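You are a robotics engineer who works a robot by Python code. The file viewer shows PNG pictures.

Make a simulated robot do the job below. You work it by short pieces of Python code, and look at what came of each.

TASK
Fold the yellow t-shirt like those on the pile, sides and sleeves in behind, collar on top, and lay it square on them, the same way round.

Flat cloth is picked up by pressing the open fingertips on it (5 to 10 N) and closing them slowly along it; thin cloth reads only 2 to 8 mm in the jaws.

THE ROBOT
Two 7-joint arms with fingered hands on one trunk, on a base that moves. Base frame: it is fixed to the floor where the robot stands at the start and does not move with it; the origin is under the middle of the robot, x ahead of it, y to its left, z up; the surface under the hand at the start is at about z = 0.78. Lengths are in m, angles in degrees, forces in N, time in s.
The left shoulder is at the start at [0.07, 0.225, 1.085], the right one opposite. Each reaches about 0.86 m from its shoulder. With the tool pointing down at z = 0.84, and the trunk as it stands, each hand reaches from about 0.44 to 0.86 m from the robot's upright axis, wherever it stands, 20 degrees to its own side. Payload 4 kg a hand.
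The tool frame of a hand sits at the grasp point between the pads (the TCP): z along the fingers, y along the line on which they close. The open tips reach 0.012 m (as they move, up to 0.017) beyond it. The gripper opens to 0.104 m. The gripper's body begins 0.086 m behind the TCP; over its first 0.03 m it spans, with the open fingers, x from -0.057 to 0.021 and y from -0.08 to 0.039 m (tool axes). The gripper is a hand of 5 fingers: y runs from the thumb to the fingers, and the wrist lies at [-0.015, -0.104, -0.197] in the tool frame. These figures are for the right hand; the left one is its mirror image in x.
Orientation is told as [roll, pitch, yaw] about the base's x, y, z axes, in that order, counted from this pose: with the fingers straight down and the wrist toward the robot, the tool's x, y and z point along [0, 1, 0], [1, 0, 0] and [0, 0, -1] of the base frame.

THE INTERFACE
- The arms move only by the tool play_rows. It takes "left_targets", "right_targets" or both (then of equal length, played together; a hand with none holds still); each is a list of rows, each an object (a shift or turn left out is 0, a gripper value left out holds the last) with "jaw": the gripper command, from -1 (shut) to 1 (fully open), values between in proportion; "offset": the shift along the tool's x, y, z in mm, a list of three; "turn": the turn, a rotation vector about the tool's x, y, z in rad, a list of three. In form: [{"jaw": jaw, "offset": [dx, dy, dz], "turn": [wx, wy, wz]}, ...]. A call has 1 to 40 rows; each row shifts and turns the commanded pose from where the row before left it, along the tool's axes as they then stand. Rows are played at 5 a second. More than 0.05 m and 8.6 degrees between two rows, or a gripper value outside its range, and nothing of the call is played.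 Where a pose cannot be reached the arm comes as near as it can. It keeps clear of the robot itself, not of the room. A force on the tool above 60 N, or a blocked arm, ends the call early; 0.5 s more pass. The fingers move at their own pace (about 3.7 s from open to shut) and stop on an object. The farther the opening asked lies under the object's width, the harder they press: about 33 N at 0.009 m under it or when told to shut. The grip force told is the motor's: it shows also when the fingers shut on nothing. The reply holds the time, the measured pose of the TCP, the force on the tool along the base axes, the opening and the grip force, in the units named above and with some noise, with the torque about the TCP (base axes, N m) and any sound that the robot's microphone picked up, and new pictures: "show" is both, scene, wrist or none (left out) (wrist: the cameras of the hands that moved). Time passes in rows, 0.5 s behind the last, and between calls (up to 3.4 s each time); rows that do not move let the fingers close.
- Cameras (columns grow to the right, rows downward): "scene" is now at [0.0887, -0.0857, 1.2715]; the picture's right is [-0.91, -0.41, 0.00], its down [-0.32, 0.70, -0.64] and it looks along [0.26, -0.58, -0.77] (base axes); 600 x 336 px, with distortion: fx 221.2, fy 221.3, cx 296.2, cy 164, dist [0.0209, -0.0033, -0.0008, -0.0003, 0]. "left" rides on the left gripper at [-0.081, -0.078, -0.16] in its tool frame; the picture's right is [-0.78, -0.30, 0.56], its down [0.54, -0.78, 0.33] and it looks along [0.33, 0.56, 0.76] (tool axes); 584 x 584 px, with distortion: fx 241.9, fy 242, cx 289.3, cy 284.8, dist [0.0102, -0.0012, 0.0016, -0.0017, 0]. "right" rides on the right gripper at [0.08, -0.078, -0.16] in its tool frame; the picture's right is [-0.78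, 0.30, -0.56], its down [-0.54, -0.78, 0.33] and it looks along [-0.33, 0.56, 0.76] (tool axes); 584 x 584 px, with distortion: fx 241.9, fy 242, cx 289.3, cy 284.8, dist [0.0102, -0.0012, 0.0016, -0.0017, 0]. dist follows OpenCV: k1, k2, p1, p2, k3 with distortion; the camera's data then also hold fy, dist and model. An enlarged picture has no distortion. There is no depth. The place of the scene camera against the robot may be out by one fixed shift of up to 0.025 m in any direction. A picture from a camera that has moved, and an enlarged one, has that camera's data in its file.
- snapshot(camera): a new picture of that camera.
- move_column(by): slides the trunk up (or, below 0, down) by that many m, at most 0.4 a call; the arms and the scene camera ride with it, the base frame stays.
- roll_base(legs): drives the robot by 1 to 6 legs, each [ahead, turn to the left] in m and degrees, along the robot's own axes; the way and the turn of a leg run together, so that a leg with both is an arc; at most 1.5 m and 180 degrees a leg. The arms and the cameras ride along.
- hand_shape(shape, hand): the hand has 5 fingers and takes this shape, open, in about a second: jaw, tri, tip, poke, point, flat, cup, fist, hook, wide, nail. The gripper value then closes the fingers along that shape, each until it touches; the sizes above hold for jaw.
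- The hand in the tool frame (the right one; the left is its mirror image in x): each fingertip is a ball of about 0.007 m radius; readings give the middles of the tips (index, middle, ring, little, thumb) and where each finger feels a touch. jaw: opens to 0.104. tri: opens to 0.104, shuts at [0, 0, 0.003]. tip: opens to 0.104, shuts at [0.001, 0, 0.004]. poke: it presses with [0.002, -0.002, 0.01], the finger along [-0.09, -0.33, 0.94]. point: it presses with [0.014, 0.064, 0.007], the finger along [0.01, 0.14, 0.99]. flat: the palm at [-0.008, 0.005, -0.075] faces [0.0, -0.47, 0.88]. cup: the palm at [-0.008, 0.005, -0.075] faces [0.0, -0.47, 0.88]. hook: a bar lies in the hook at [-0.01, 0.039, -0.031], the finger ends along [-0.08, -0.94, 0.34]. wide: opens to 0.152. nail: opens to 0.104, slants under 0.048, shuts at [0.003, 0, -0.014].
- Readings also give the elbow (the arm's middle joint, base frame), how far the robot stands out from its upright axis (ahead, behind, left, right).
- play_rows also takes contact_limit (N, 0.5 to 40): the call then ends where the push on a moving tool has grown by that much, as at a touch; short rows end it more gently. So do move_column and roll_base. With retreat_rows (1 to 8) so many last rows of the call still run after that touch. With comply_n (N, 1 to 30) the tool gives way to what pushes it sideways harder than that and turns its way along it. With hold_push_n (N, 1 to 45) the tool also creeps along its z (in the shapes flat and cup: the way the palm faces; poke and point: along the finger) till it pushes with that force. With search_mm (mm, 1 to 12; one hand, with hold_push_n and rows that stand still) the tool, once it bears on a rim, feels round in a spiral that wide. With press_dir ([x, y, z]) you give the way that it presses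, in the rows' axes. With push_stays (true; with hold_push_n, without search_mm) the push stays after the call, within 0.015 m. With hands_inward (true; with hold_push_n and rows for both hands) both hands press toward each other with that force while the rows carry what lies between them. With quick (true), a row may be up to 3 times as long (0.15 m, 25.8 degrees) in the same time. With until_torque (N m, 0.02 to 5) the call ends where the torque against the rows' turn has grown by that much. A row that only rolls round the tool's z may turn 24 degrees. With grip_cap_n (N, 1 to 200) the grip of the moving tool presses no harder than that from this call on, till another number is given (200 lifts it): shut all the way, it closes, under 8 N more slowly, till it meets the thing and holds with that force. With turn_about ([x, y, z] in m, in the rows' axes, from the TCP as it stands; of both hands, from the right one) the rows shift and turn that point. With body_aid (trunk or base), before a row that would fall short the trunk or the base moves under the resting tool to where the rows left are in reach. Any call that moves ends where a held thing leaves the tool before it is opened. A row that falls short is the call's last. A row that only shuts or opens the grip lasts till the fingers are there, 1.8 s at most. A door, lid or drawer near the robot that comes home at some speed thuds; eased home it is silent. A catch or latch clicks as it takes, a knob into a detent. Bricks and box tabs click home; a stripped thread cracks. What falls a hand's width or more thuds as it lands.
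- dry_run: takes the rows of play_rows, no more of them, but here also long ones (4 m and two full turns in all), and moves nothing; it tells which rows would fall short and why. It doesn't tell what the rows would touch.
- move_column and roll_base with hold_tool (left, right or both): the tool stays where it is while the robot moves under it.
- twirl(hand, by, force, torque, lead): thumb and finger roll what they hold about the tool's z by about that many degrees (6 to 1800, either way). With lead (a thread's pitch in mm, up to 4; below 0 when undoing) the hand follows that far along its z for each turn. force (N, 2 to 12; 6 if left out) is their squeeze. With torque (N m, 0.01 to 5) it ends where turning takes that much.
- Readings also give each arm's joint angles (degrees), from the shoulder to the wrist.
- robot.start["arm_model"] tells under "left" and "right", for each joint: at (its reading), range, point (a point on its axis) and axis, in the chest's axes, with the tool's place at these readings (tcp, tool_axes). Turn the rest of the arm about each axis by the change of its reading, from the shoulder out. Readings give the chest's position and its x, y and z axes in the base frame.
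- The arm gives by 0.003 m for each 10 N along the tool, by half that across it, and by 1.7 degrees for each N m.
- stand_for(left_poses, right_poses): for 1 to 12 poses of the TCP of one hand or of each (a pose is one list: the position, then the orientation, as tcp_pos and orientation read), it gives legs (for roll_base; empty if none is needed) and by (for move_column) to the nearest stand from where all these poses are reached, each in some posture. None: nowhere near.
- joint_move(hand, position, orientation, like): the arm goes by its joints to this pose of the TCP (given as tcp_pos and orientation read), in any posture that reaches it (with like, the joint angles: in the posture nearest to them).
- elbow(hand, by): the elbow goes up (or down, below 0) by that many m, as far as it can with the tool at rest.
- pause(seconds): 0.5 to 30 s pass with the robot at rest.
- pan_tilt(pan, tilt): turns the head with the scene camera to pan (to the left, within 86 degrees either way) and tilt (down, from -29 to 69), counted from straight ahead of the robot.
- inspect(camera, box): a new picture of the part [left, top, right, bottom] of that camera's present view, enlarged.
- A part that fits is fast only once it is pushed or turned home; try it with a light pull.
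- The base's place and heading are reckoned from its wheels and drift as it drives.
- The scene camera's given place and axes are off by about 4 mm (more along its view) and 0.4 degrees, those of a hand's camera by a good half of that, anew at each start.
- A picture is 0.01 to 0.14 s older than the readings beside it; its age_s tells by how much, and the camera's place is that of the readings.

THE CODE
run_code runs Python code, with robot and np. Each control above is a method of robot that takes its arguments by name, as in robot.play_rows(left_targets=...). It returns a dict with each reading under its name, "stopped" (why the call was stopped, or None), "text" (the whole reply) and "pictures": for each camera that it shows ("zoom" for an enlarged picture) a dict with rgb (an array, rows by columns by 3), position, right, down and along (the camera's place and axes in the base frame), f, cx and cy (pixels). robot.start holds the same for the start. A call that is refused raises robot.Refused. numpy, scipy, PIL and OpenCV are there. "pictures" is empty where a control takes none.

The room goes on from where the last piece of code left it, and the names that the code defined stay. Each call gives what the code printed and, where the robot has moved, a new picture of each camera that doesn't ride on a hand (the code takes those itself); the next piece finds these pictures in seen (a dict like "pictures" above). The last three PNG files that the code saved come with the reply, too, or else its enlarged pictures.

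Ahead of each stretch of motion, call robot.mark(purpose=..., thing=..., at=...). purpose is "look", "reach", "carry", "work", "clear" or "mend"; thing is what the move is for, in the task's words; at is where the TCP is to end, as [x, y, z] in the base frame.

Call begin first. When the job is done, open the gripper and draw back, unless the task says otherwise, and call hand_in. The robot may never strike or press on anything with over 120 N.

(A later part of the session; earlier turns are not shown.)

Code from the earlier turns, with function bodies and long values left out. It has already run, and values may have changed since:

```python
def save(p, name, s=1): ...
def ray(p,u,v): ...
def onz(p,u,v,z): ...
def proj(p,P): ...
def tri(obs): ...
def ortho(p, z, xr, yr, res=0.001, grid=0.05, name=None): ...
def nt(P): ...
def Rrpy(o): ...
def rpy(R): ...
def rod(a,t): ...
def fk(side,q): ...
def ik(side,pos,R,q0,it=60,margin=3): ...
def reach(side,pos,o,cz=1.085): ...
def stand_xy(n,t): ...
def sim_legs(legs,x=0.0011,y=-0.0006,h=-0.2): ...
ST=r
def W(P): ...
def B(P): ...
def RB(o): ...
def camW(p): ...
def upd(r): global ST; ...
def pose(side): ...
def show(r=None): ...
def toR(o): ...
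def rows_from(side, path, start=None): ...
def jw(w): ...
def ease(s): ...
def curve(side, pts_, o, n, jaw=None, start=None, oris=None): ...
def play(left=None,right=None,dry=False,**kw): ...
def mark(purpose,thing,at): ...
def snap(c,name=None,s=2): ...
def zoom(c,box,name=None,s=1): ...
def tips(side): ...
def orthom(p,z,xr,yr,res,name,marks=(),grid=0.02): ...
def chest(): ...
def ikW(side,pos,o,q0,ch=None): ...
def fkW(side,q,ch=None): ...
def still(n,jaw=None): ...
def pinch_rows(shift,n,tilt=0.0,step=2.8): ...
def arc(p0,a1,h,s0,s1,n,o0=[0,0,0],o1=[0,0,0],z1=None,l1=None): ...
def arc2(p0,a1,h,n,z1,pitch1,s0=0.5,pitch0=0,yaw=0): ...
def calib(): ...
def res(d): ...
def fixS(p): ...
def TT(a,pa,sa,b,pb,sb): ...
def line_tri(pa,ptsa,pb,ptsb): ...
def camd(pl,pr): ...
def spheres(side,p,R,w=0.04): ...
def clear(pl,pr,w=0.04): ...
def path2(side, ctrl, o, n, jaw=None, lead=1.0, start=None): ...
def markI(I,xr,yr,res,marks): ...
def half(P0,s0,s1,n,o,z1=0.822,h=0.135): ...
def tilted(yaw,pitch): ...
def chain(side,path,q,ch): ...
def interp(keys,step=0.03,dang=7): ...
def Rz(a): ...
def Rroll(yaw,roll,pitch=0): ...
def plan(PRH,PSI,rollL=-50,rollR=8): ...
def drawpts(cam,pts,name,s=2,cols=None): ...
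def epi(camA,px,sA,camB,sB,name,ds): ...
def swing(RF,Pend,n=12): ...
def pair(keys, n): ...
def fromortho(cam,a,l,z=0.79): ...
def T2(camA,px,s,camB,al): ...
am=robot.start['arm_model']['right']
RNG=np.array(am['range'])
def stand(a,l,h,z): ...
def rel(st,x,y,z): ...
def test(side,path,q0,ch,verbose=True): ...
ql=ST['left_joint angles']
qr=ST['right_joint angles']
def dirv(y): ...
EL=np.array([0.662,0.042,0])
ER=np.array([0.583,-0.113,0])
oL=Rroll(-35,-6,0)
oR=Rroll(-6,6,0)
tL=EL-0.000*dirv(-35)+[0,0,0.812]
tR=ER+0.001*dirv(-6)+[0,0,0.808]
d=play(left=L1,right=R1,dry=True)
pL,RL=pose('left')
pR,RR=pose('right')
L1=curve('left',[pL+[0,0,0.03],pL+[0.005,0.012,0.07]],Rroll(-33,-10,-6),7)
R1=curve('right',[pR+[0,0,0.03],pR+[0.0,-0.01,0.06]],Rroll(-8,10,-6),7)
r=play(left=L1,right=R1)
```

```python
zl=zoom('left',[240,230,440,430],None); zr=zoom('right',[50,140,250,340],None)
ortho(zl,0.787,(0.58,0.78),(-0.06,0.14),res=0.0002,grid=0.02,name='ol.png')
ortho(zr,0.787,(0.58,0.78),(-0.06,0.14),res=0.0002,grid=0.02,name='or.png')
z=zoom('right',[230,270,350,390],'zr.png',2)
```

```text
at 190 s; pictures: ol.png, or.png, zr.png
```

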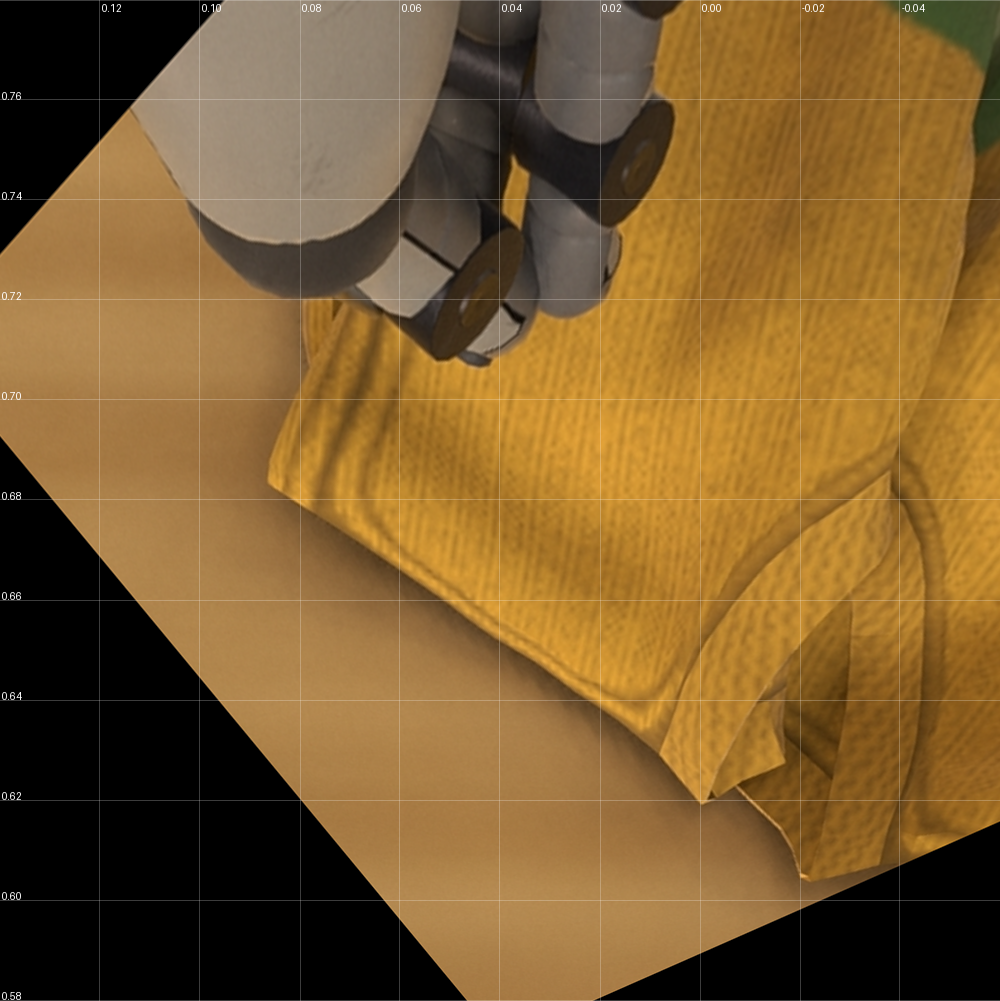

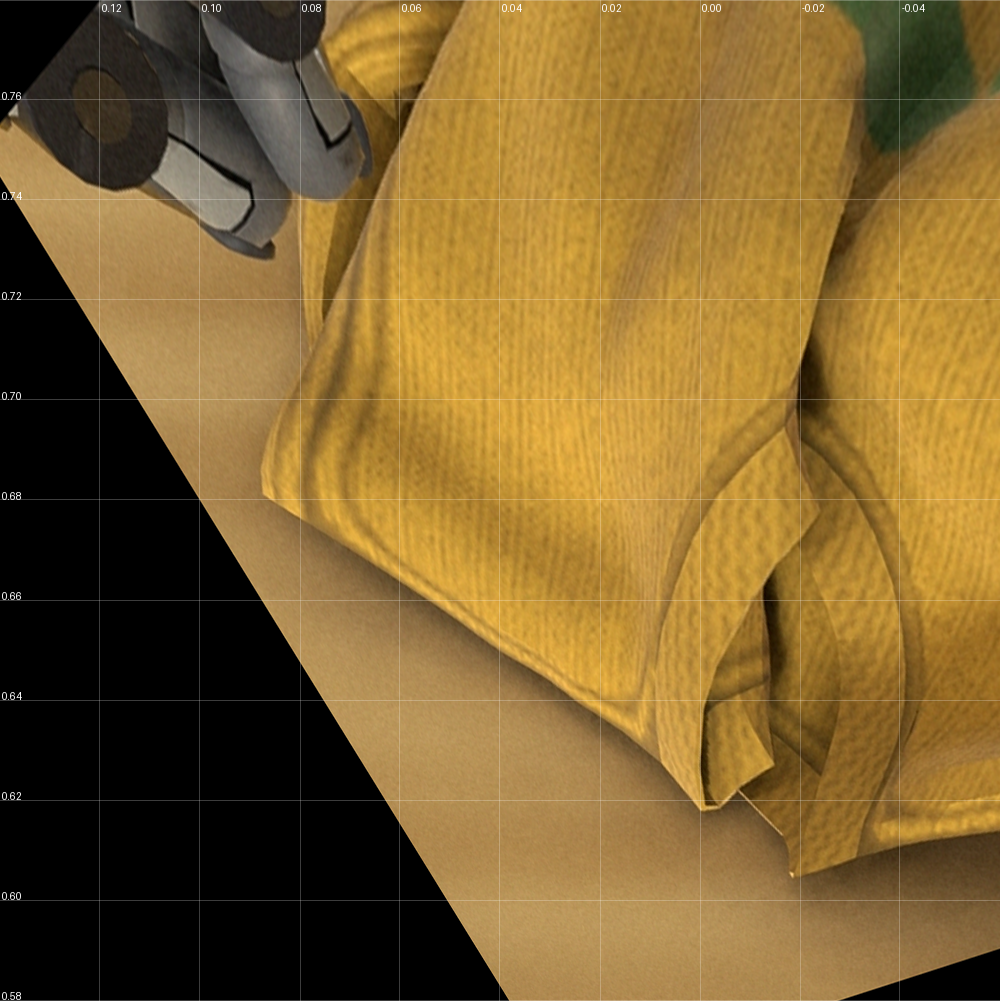

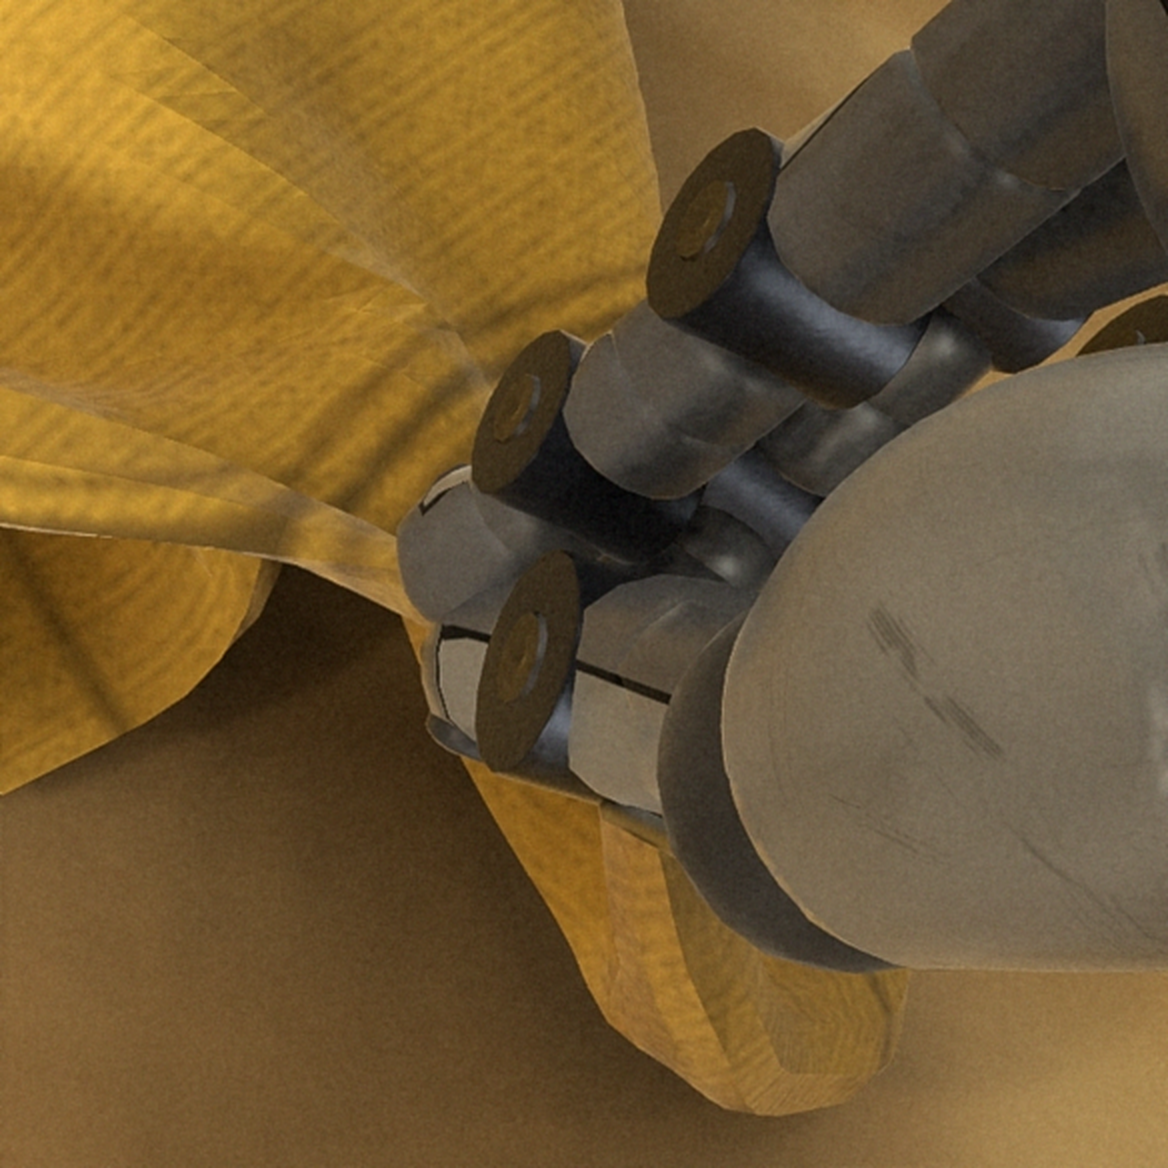

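```python
EL=np.array([0.654,0.044,0]); oL=Rroll(-33,-1,-9)
tL=EL+0.000*dirv(-33)+[0,0,0.7995]
pR,RR=pose('right')
L1=curve('left',[tL+[-0.008,0.005,0.045],tL],oL,8,jw(0.034))
print(clear(L1,[(pR,RR,None)]*8,w=0.035)); assert clear(L1,[(pR,RR,None)]*8,w=0.035).min()>0.008
mark('mend','left shoulder of the yellow t-shirt',tL)
r=play(left=L1)
r=upd(robot.play_rows(left_targets=still(6),hold_push_n=7)); show(r)
print(np.round(tips('left'),4)); print([l for l in r['text'].split('\n') if 'touch' in l])
z=zoom('left',[230,250,390,410],'zl0.png',2)
```

```text
[0.079 0.073 0.068 0.065 0.064 0.065 0.068 0.07 ]
t 191.9 stopped None
left pos [0.6546 0.0438 0.7986] rpy [ -1.1  -9.  -33.2] F [ 0.5 -1.1 -1.4] w 0.0329 gf 0.0 q [53.2, 61.1, -91.1, 107.6, 19.2, -28.1, 58.4] elb [0.401 0.364 1.118]
right pos [ 0.5985 -0.1246  0.8499] rpy [10.  -5.5 -8. ] F [-1.   0.9 -0.9] w 0.0 gf 14.3 q [65.2, 18.1, -100.9, 109.5, 17.1, -80.5, 107.1] elb [ 0.447 -0.462  1.087]
stops so far: 1
t 193.6 stopped None
left pos [0.6548 0.0433 0.7966] rpy [ -1.1  -8.9 -33.2] F [-1.9  2.6  8.6] w 0.0322 gf 0.0 q [53.2, 60.7, -91.2, 106.9, 19.4, -28.0, 58.1] elb [0.402 0.362 1.117]
right pos [ 0.5976 -0.1246  0.8504] rpy [10.  -5.6 -7.9] F [-1.   0.3 -0.7] w 0.0 gf 13.9 q [65.1, 18.1, -100.9, 109.5, 17.0, -80.5, 107.1] elb [ 0.447 -0.462  1.087]
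stops so far: 1
[[0.6722 0.0244 0.7966]
 [0.6809 0.039  0.7967]
 [0.6908 0.0536 0.8001]
 [0.699  0.0656 0.8132]
 [0.6344 0.0571 0.7898]]
['left_touch: [-, -, -, -, [-0.0027, -0.0287, 0.0119]]']
at 194 s; pictures: scene, zl0.png
```

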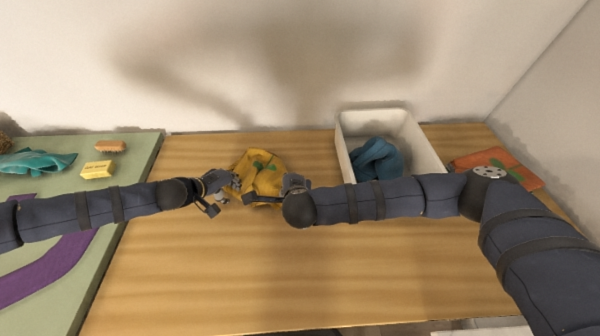

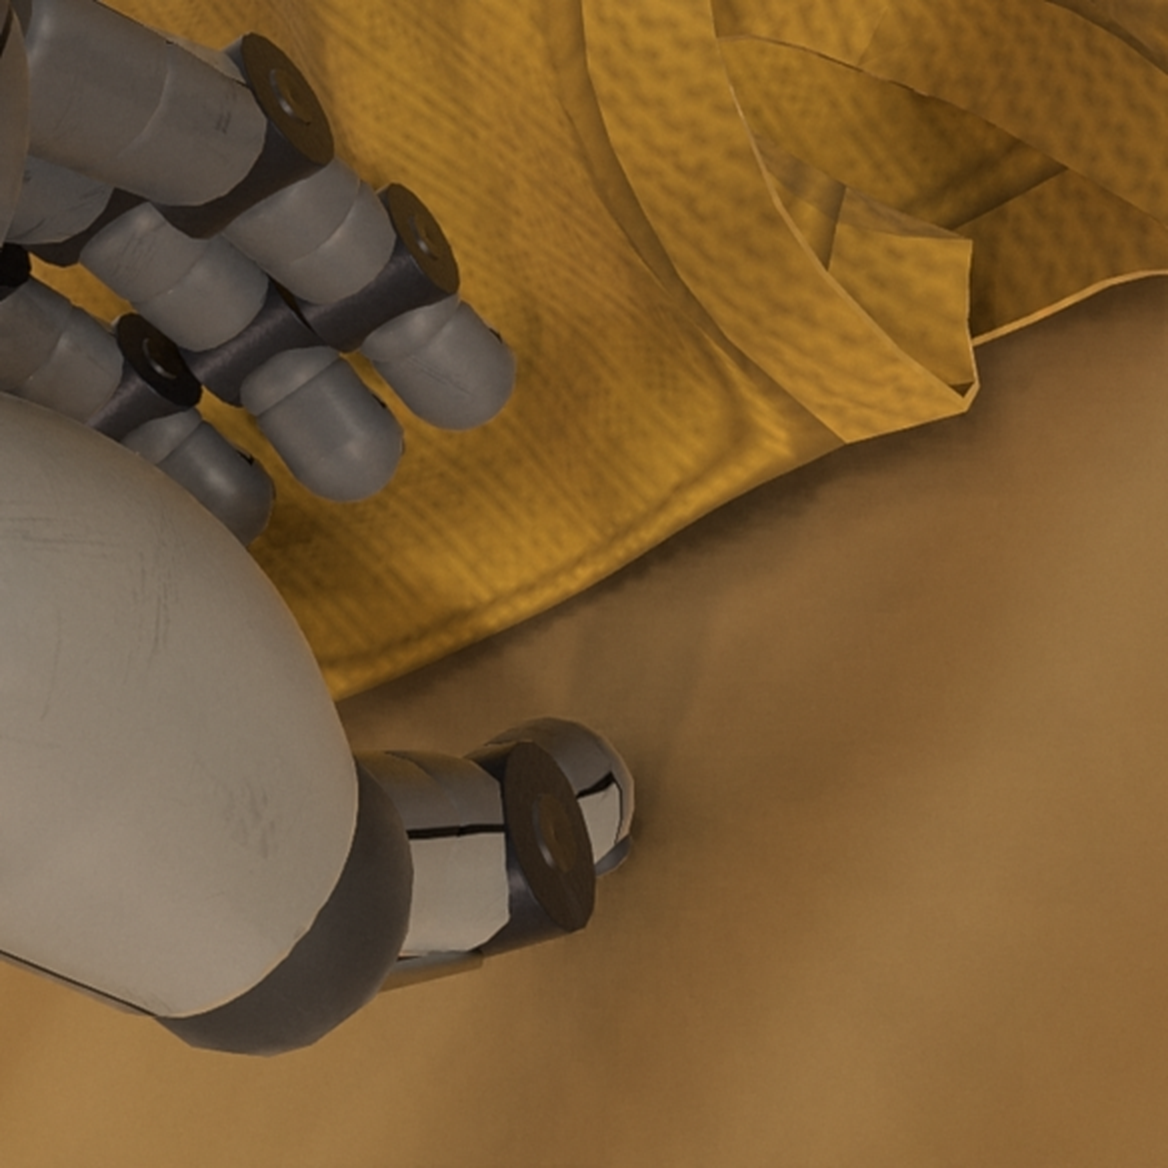

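```python
rows=[{'jaw':-1,'offset':[0,1.8,0.65]} for _ in range(6)]+[{'jaw':-1,'offset':[0,0,0]} for _ in range(4)]
r=upd(robot.play_rows(left_targets=rows,hold_push_n=7,grip_cap_n=14)); show(r)
print(np.round(ST['left_fingertips'],4)); print([l for l in r['text'].split('\n') if 'touch' in l])
z=zoom('left',[230,250,390,410],'zl0.png',2)
pL,RL=pose('left')
L1=curve('left',[pL+[0,0,0.03],pL+[0.005,0.012,0.07]],Rroll(-32,-8,-8),7)
r=play(left=L1)
print(np.round(ST['left_fingertips'],4))
zl=snap('left','zl.png'); zr=snap('right','zr.png')
```

```text
t 195.7 stopped None
left pos [0.6655 0.0355 0.7941] rpy [ -0.9  -9.3 -33.4] F [-0.4 -2.3  5. ] w 0.0 gf 14.2 q [53.4, 58.8, -90.9, 104.9, 19.6, -27.8, 57.8] elb [0.409 0.355 1.112]
right pos [ 0.598  -0.1249  0.8501] rpy [10.  -5.5 -8. ] F [-0.6  0.2 -0.6] w 0.0 gf 14.0 q [65.1, 18.1, -100.9, 109.5, 17.1, -80.5, 107.1] elb [ 0.447 -0.462  1.086]
stops so far: 1
[[-0.0023  0.0035  0.0043]
 [ 0.0111  0.      0.0032]
 [ 0.0276 -0.0002  0.0003]
 [ 0.0433  0.0024 -0.0137]
 [ 0.0019 -0.0026  0.0042]]
[]
t 197.8 stopped None
left pos [0.67   0.0488 0.8602] rpy [ -7.8  -7.9 -31.8] F [ 0.1 -1.5 -0.3] w 0.0 gf 2.8 q [67.4, 65.2, -97.0, 109.1, 45.5, -25.2, 44.6] elb [0.405 0.375 1.162]
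right pos [ 0.5985 -0.1247  0.8499] rpy [10.  -5.5 -8. ] F [-0.4  0.  -0.3] w 0.0 gf 13.6 q [65.2, 18.1, -100.9, 109.5, 17.1, -80.5, 107.1] elb [ 0.447 -0.462  1.087]
stops so far: 1
[[-0.0067  0.0046  0.0055]
 [ 0.011   0.0021  0.0044]
 [ 0.028   0.0039  0.0001]
 [ 0.0423  0.0063 -0.0129]
 [-0.0002 -0.0043  0.0026]]
at 200 s; pictures: scene, zl0.png, zl.png, zr.png
```

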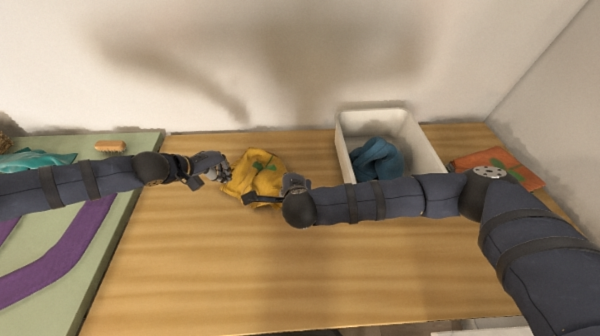

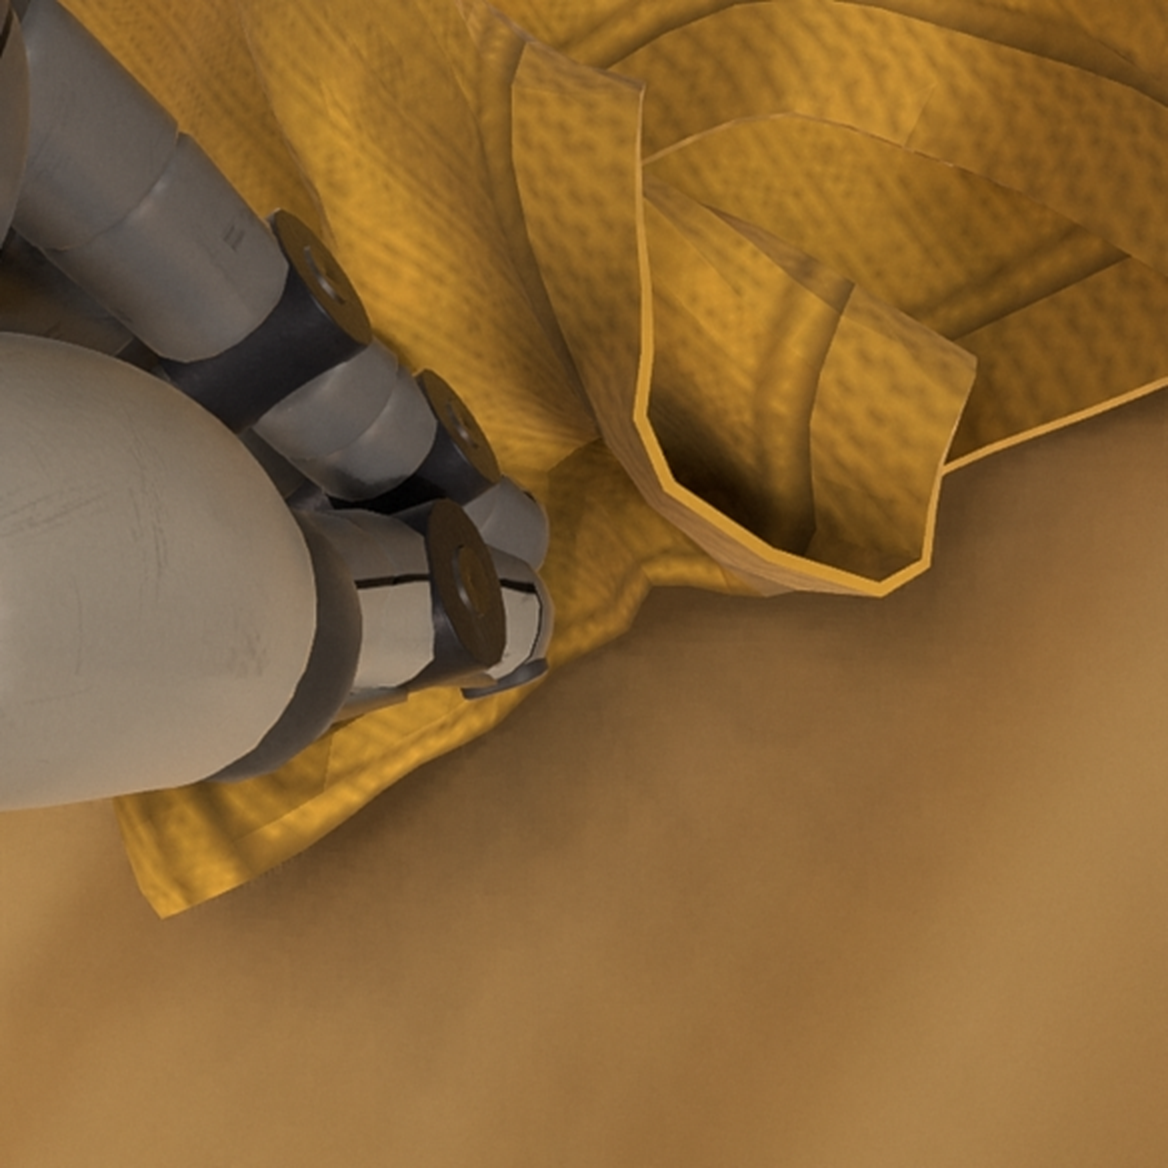

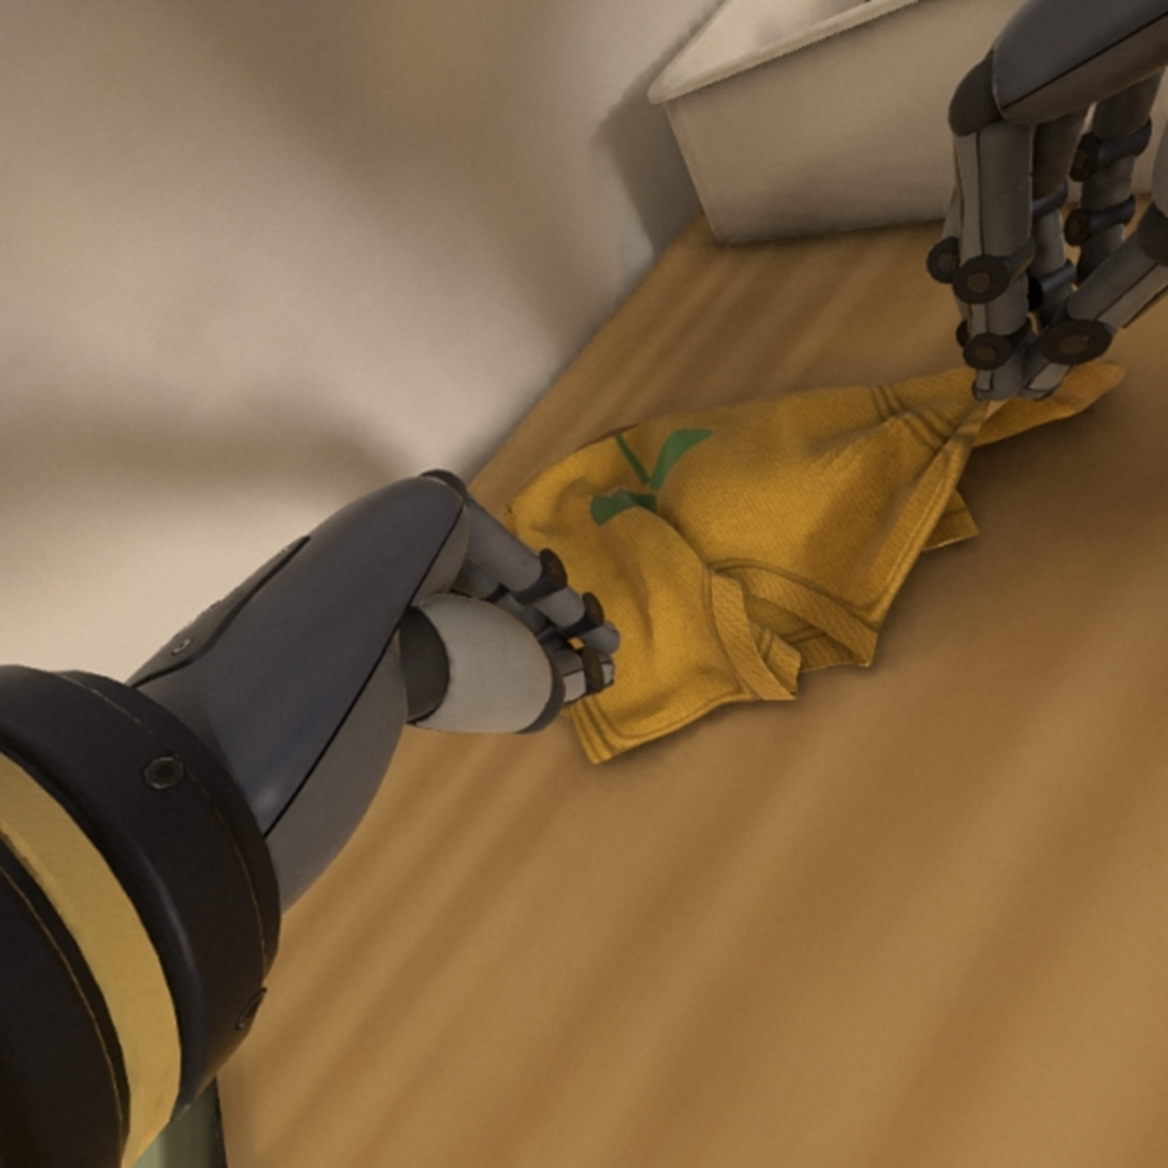

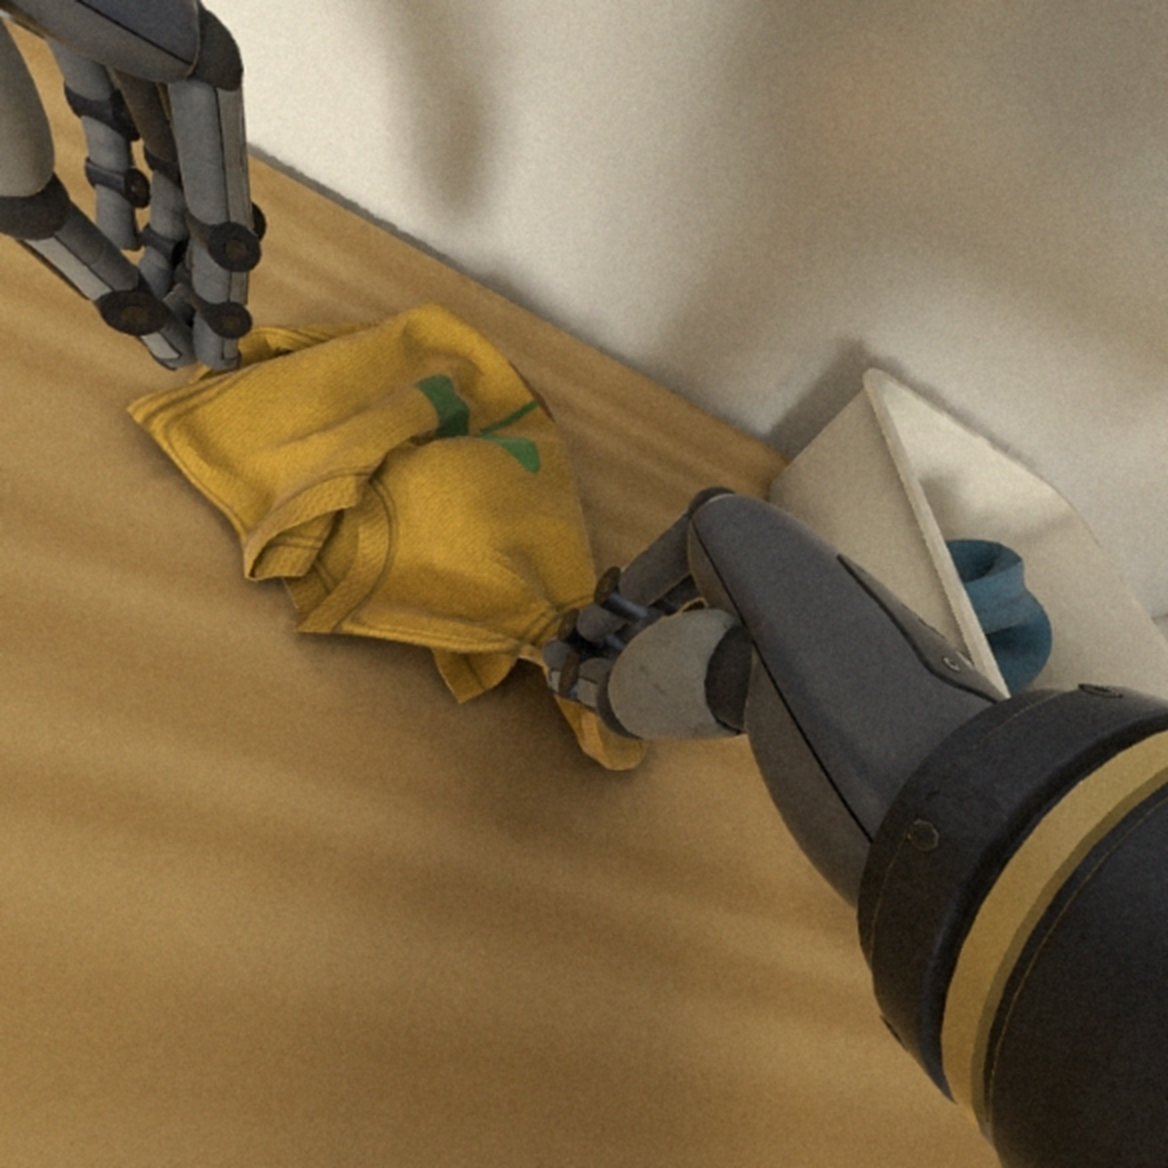

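```python
zl=zoom('left',[240,230,440,430],None); zr=zoom('right',[50,140,250,340],None)
orthom(zl,0.787,(0.58,0.78),(-0.06,0.14),0.0002,'ol.png')
orthom(zr,0.787,(0.58,0.78),(-0.06,0.14),0.0002,'or.png')
```

```text
at 202 s; pictures: ol.png, or.png
```

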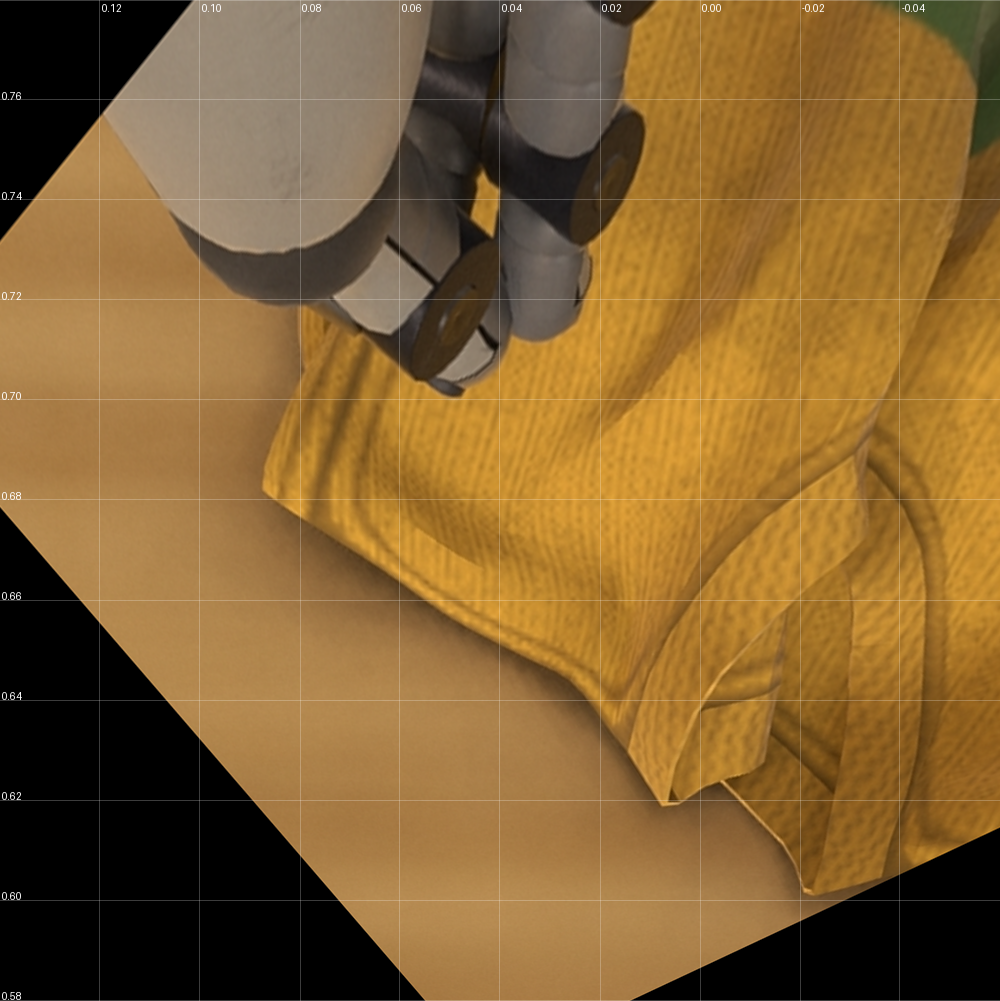

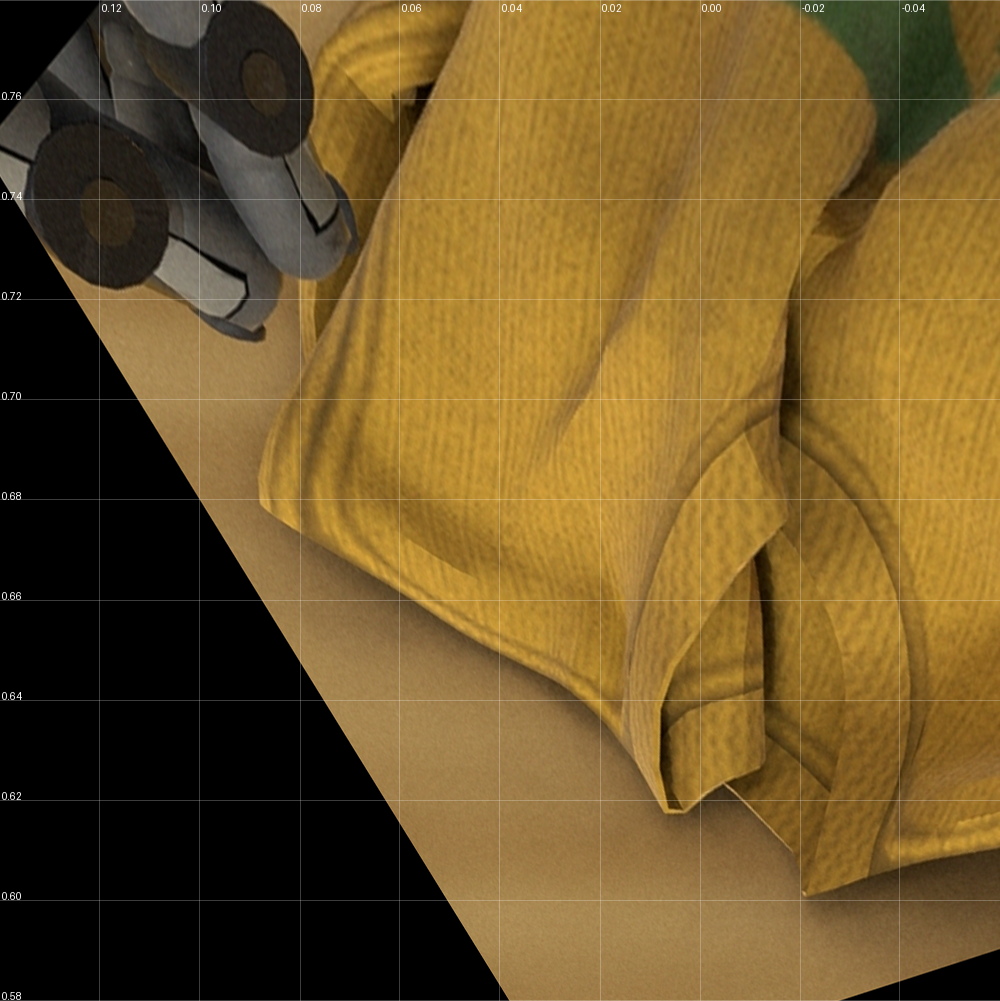

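```python
oL=Rroll(-22,-2,-4.5)
th=np.array([0.6625,0.046,0]); tL=th+0.0235*dirv(-22)+[0,0,0.800]
pR,RR=pose('right')
L1=curve('left',[tL+[-0.003,0.003,0.04],tL],oL,8,jw(0.034))
assert clear(L1,[(pR,RR,None)]*8,w=0.035).min()>0.008
mark('mend','left shoulder of the yellow t-shirt',tL)
r=play(left=L1)
r=upd(robot.play_rows(left_targets=still(6),hold_push_n=8)); show(r)
print(np.round(tips('left'),4)); print([l for l in r['text'].split('\n') if 'touch' in l])
z=zoom('left',[230,250,390,410],'zl0.png',2)
rows=[{'jaw':-1,'offset':[0,0,0],'turn':[float(np.radians(-t)),0,0]} for t in (0.6,0.8,1.0,1.0,1.0,0,0,0,0,0)]
r=upd(robot.play_rows(left_targets=rows,hold_push_n=8,grip_cap_n=14)); show(r)
print(np.round(ST['left_fingertips'],4)); print([l for l in r['text'].split('\n') if 'touch' in l])
z=zoom('left',[230,250,390,410],'zl1.png',2); zr=zoom('right',[40,130,240,330],'zr.png',2)
```

```text
t 204.9 stopped None
left pos [0.6841 0.0371 0.7994] rpy [ -2.2  -4.5 -22.1] F [-0.5 -1.1  1.3] w 0.0329 gf 0.1 q [57.5, 55.4, -91.8, 103.6, 24.9, -38.5, 64.2] elb [0.428 0.341 1.114]
right pos [ 0.5985 -0.1247  0.8498] rpy [10.  -5.5 -8. ] F [-0.8 -0.2 -0.5] w 0.0 gf 14.0 q [65.1, 18.1, -101.0, 109.5, 17.0, -80.5, 107.1] elb [ 0.447 -0.462  1.087]
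stops so far: 1
t 206.4 stopped None
left pos [0.6852 0.0364 0.7958] rpy [ -2.1  -5.  -22.1] F [-1.8 -0.1  6.9] w 0.0334 gf 0.0 q [56.7, 54.9, -91.5, 102.8, 23.8, -38.1, 64.6] elb [0.428 0.34  1.111]
right pos [ 0.5978 -0.1247  0.8501] rpy [10.  -5.6 -7.9] F [-0.9 -0.2 -0.4] w 0.0 gf 14.3 q [65.1, 18.1, -101.0, 109.5, 17.0, -80.5, 107.1] elb [ 0.447 -0.462  1.087]
stops so far: 1
[[0.705  0.0219 0.7941]
 [0.7108 0.037  0.7928]
 [0.7185 0.053  0.7964]
 [0.7251 0.0668 0.8085]
 [0.6623 0.0454 0.7907]]
[]
t 208.7 stopped None
left pos [0.6856 0.0355 0.7965] rpy [ -2.2  -9.4 -21.9] F [ 0.7 -2.   8.4] w 0.0014 gf 13.9 q [52.2, 56.0, -88.2, 104.1, 14.5, -36.5, 70.0] elb [0.416 0.344 1.102]
right pos [ 0.5978 -0.125   0.8502] rpy [10.  -5.6 -8. ] F [-1.   0.  -0.6] w 0.0 gf 13.6 q [65.1, 18.1, -101.0, 109.5, 17.0, -80.5, 107.1] elb [ 0.447 -0.462  1.087]
stops so far: 1
[[-0.0052  0.0088  0.0051]
 [ 0.0109  0.0098  0.0036]
 [ 0.0277  0.0043  0.0008]
 [ 0.0427  0.0043 -0.0115]
 [-0.0009 -0.0085  0.0028]]
[]
at 210 s; pictures: scene, zl0.png, zl1.png, zr.png
```

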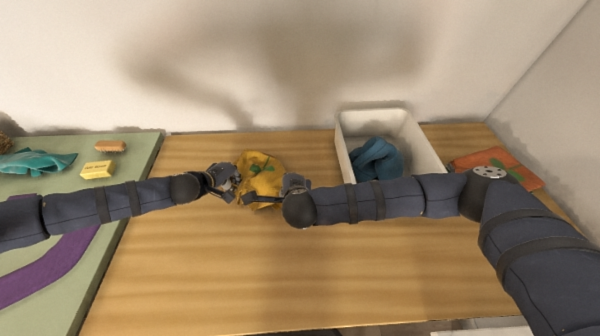

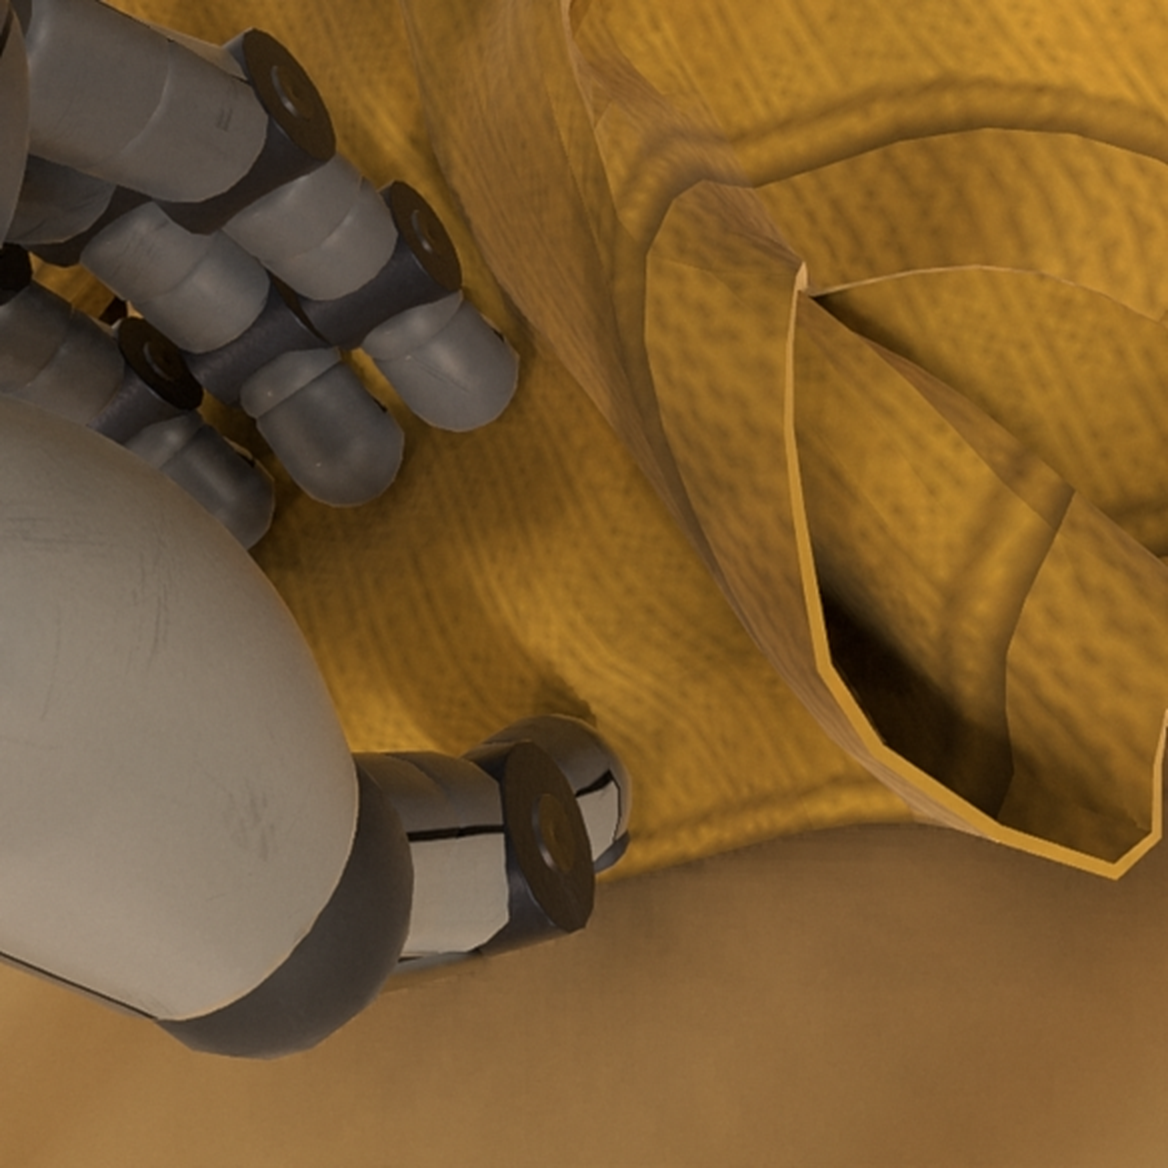

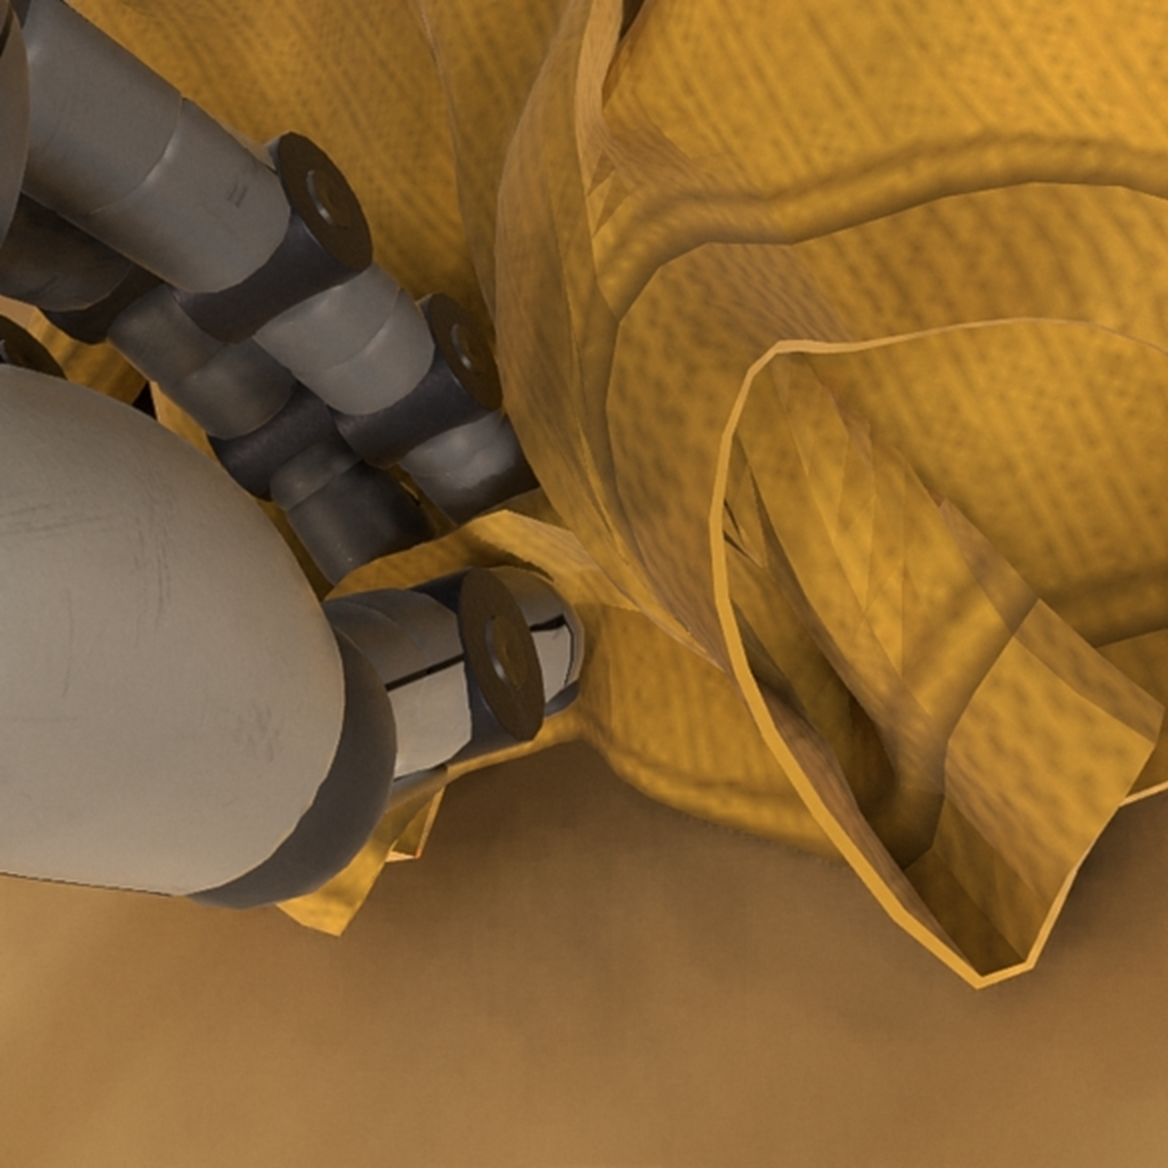

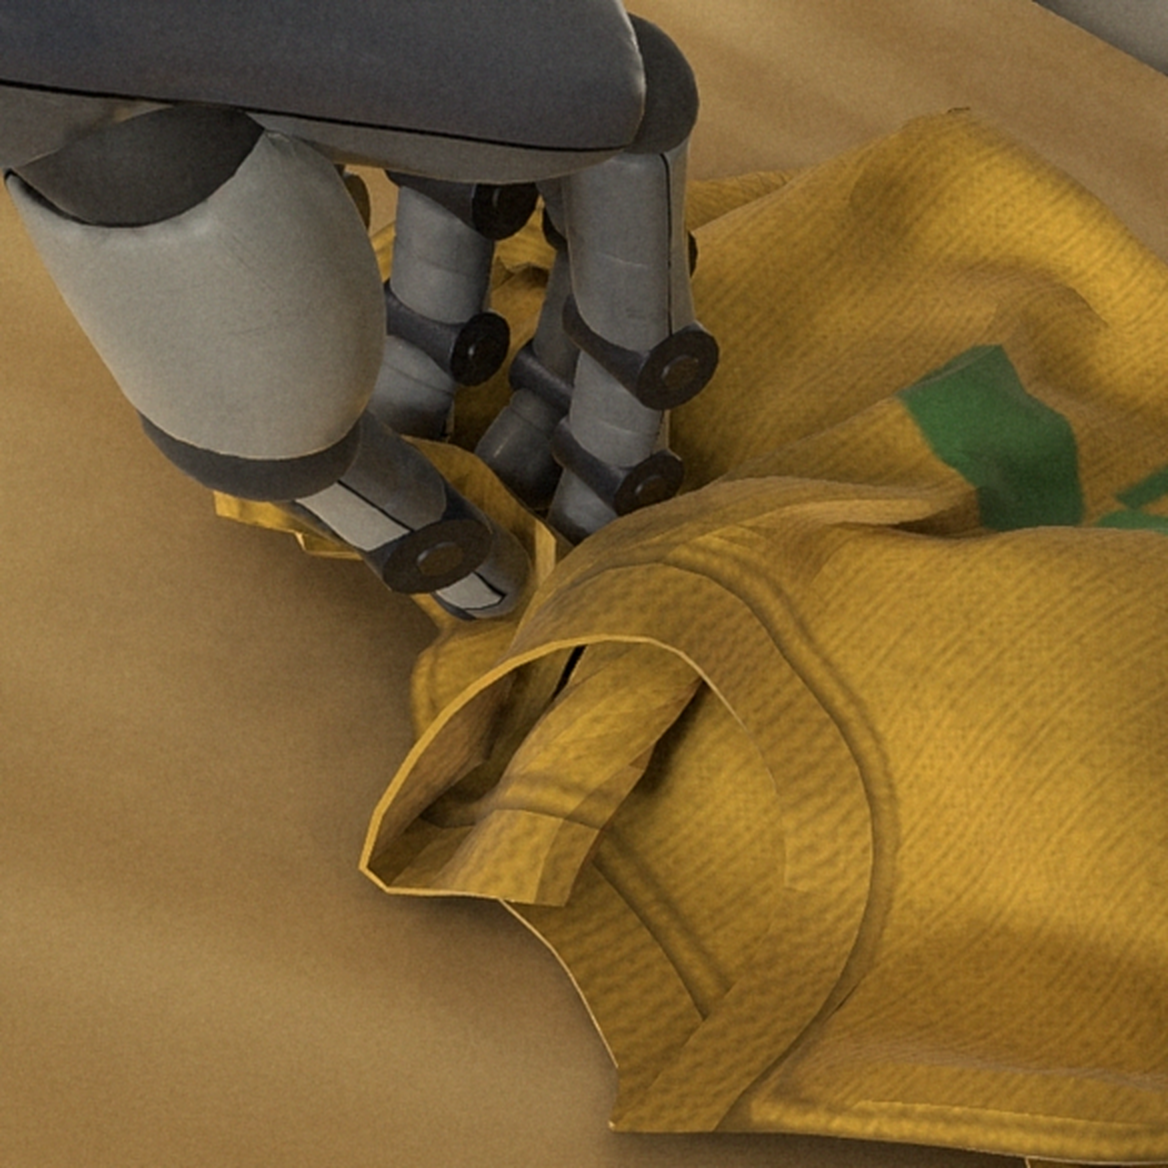

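```python
pL,RL=pose('left'); pR,RR=pose('right')
cen=np.array([0.615,-0.055,0]); lf=dirv(80)
hL=cen+0.122*lf+[0,0,1.225]; hR=cen-0.122*lf+[0,0,1.208]
oLh=Rroll(-13,-14,-6); oRh=Rroll(-7,16,-6)
L1=curve('left',[pL+[0,0.004,0.12],hL+[0.02,0,-0.18],hL],oLh,24); R1=curve('right',[pR+[0,-0.015,0.07],hR+[0.005,0,-0.18],hR],oRh,24)
print([round(float(np.linalg.norm(a[0]-b[0])),3) for a,b in zip(L1,R1)])
print(clear(L1,R1,w=0.0)); d=play(left=L1,right=R1,dry=True)
assert clear(L1,R1,w=0.0).min()>0.01 and 'every row' in d['text']
mark('mend','hang the yellow t-shirt open by its shoulders',(hL+hR)/2)
r=play(left=L1[:11],right=R1[:11])
zl=snap('left','zl.png'); zr=snap('right','zr.png')
```

```text
[0.192, 0.193, 0.195, 0.198, 0.201, 0.204, 0.208, 0.212, 0.216, 0.22, 0.224, 0.227, 0.231, 0.234, 0.237, 0.239, 0.241, 0.242, 0.243, 0.244, 0.244, 0.245, 0.245, 0.245]
[0.061 0.062 0.063 0.065 0.068 0.071 0.075 0.079 0.084 0.089 0.094 0.099
 0.104 0.109 0.114 0.118 0.122 0.125 0.127 0.13  0.132 0.133 0.134 0.135]
every row is in reach
left fingertips at the last pose, as now bent (base frame): [[0.481, -0.541, 1.217], [0.492, -0.528, 1.214], [0.498, -0.511, 1.213], [0.508, -0.496, 1.222], [0.471, -0.527, 1.217]]
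right fingertips at the last pose, as now bent (base frame): [[0.345, -0.728, 1.206], [0.338, -0.742, 1.201], [0.327, -0.755, 1.199], [0.318, -0.771, 1.207], [0.336, -0.73, 1.204]]
t 212.9 stopped None
left pos [0.6682 0.0523 0.9824] rpy [ -7.4  -7.4 -17.9] F [-0.5 -0.  -1.8] w 0.0009 gf 14.4 q [72.8, 69.9, -82.8, 123.4, 49.2, -50.5, 57.0] elb [0.389 0.389 1.187]
right pos [ 0.5974 -0.1604  1.0079] rpy [12.8 -5.9 -7.7] F [ 0.4 -0.2 -1.4] w 0.0 gf 13.6 q [78.8, 27.2, -86.8, 125.2, 36.5, -88.3, 100.7] elb [ 0.449 -0.511  1.166]
stops so far: 1
at 214 s; pictures: scene, zl.png, zr.png
```

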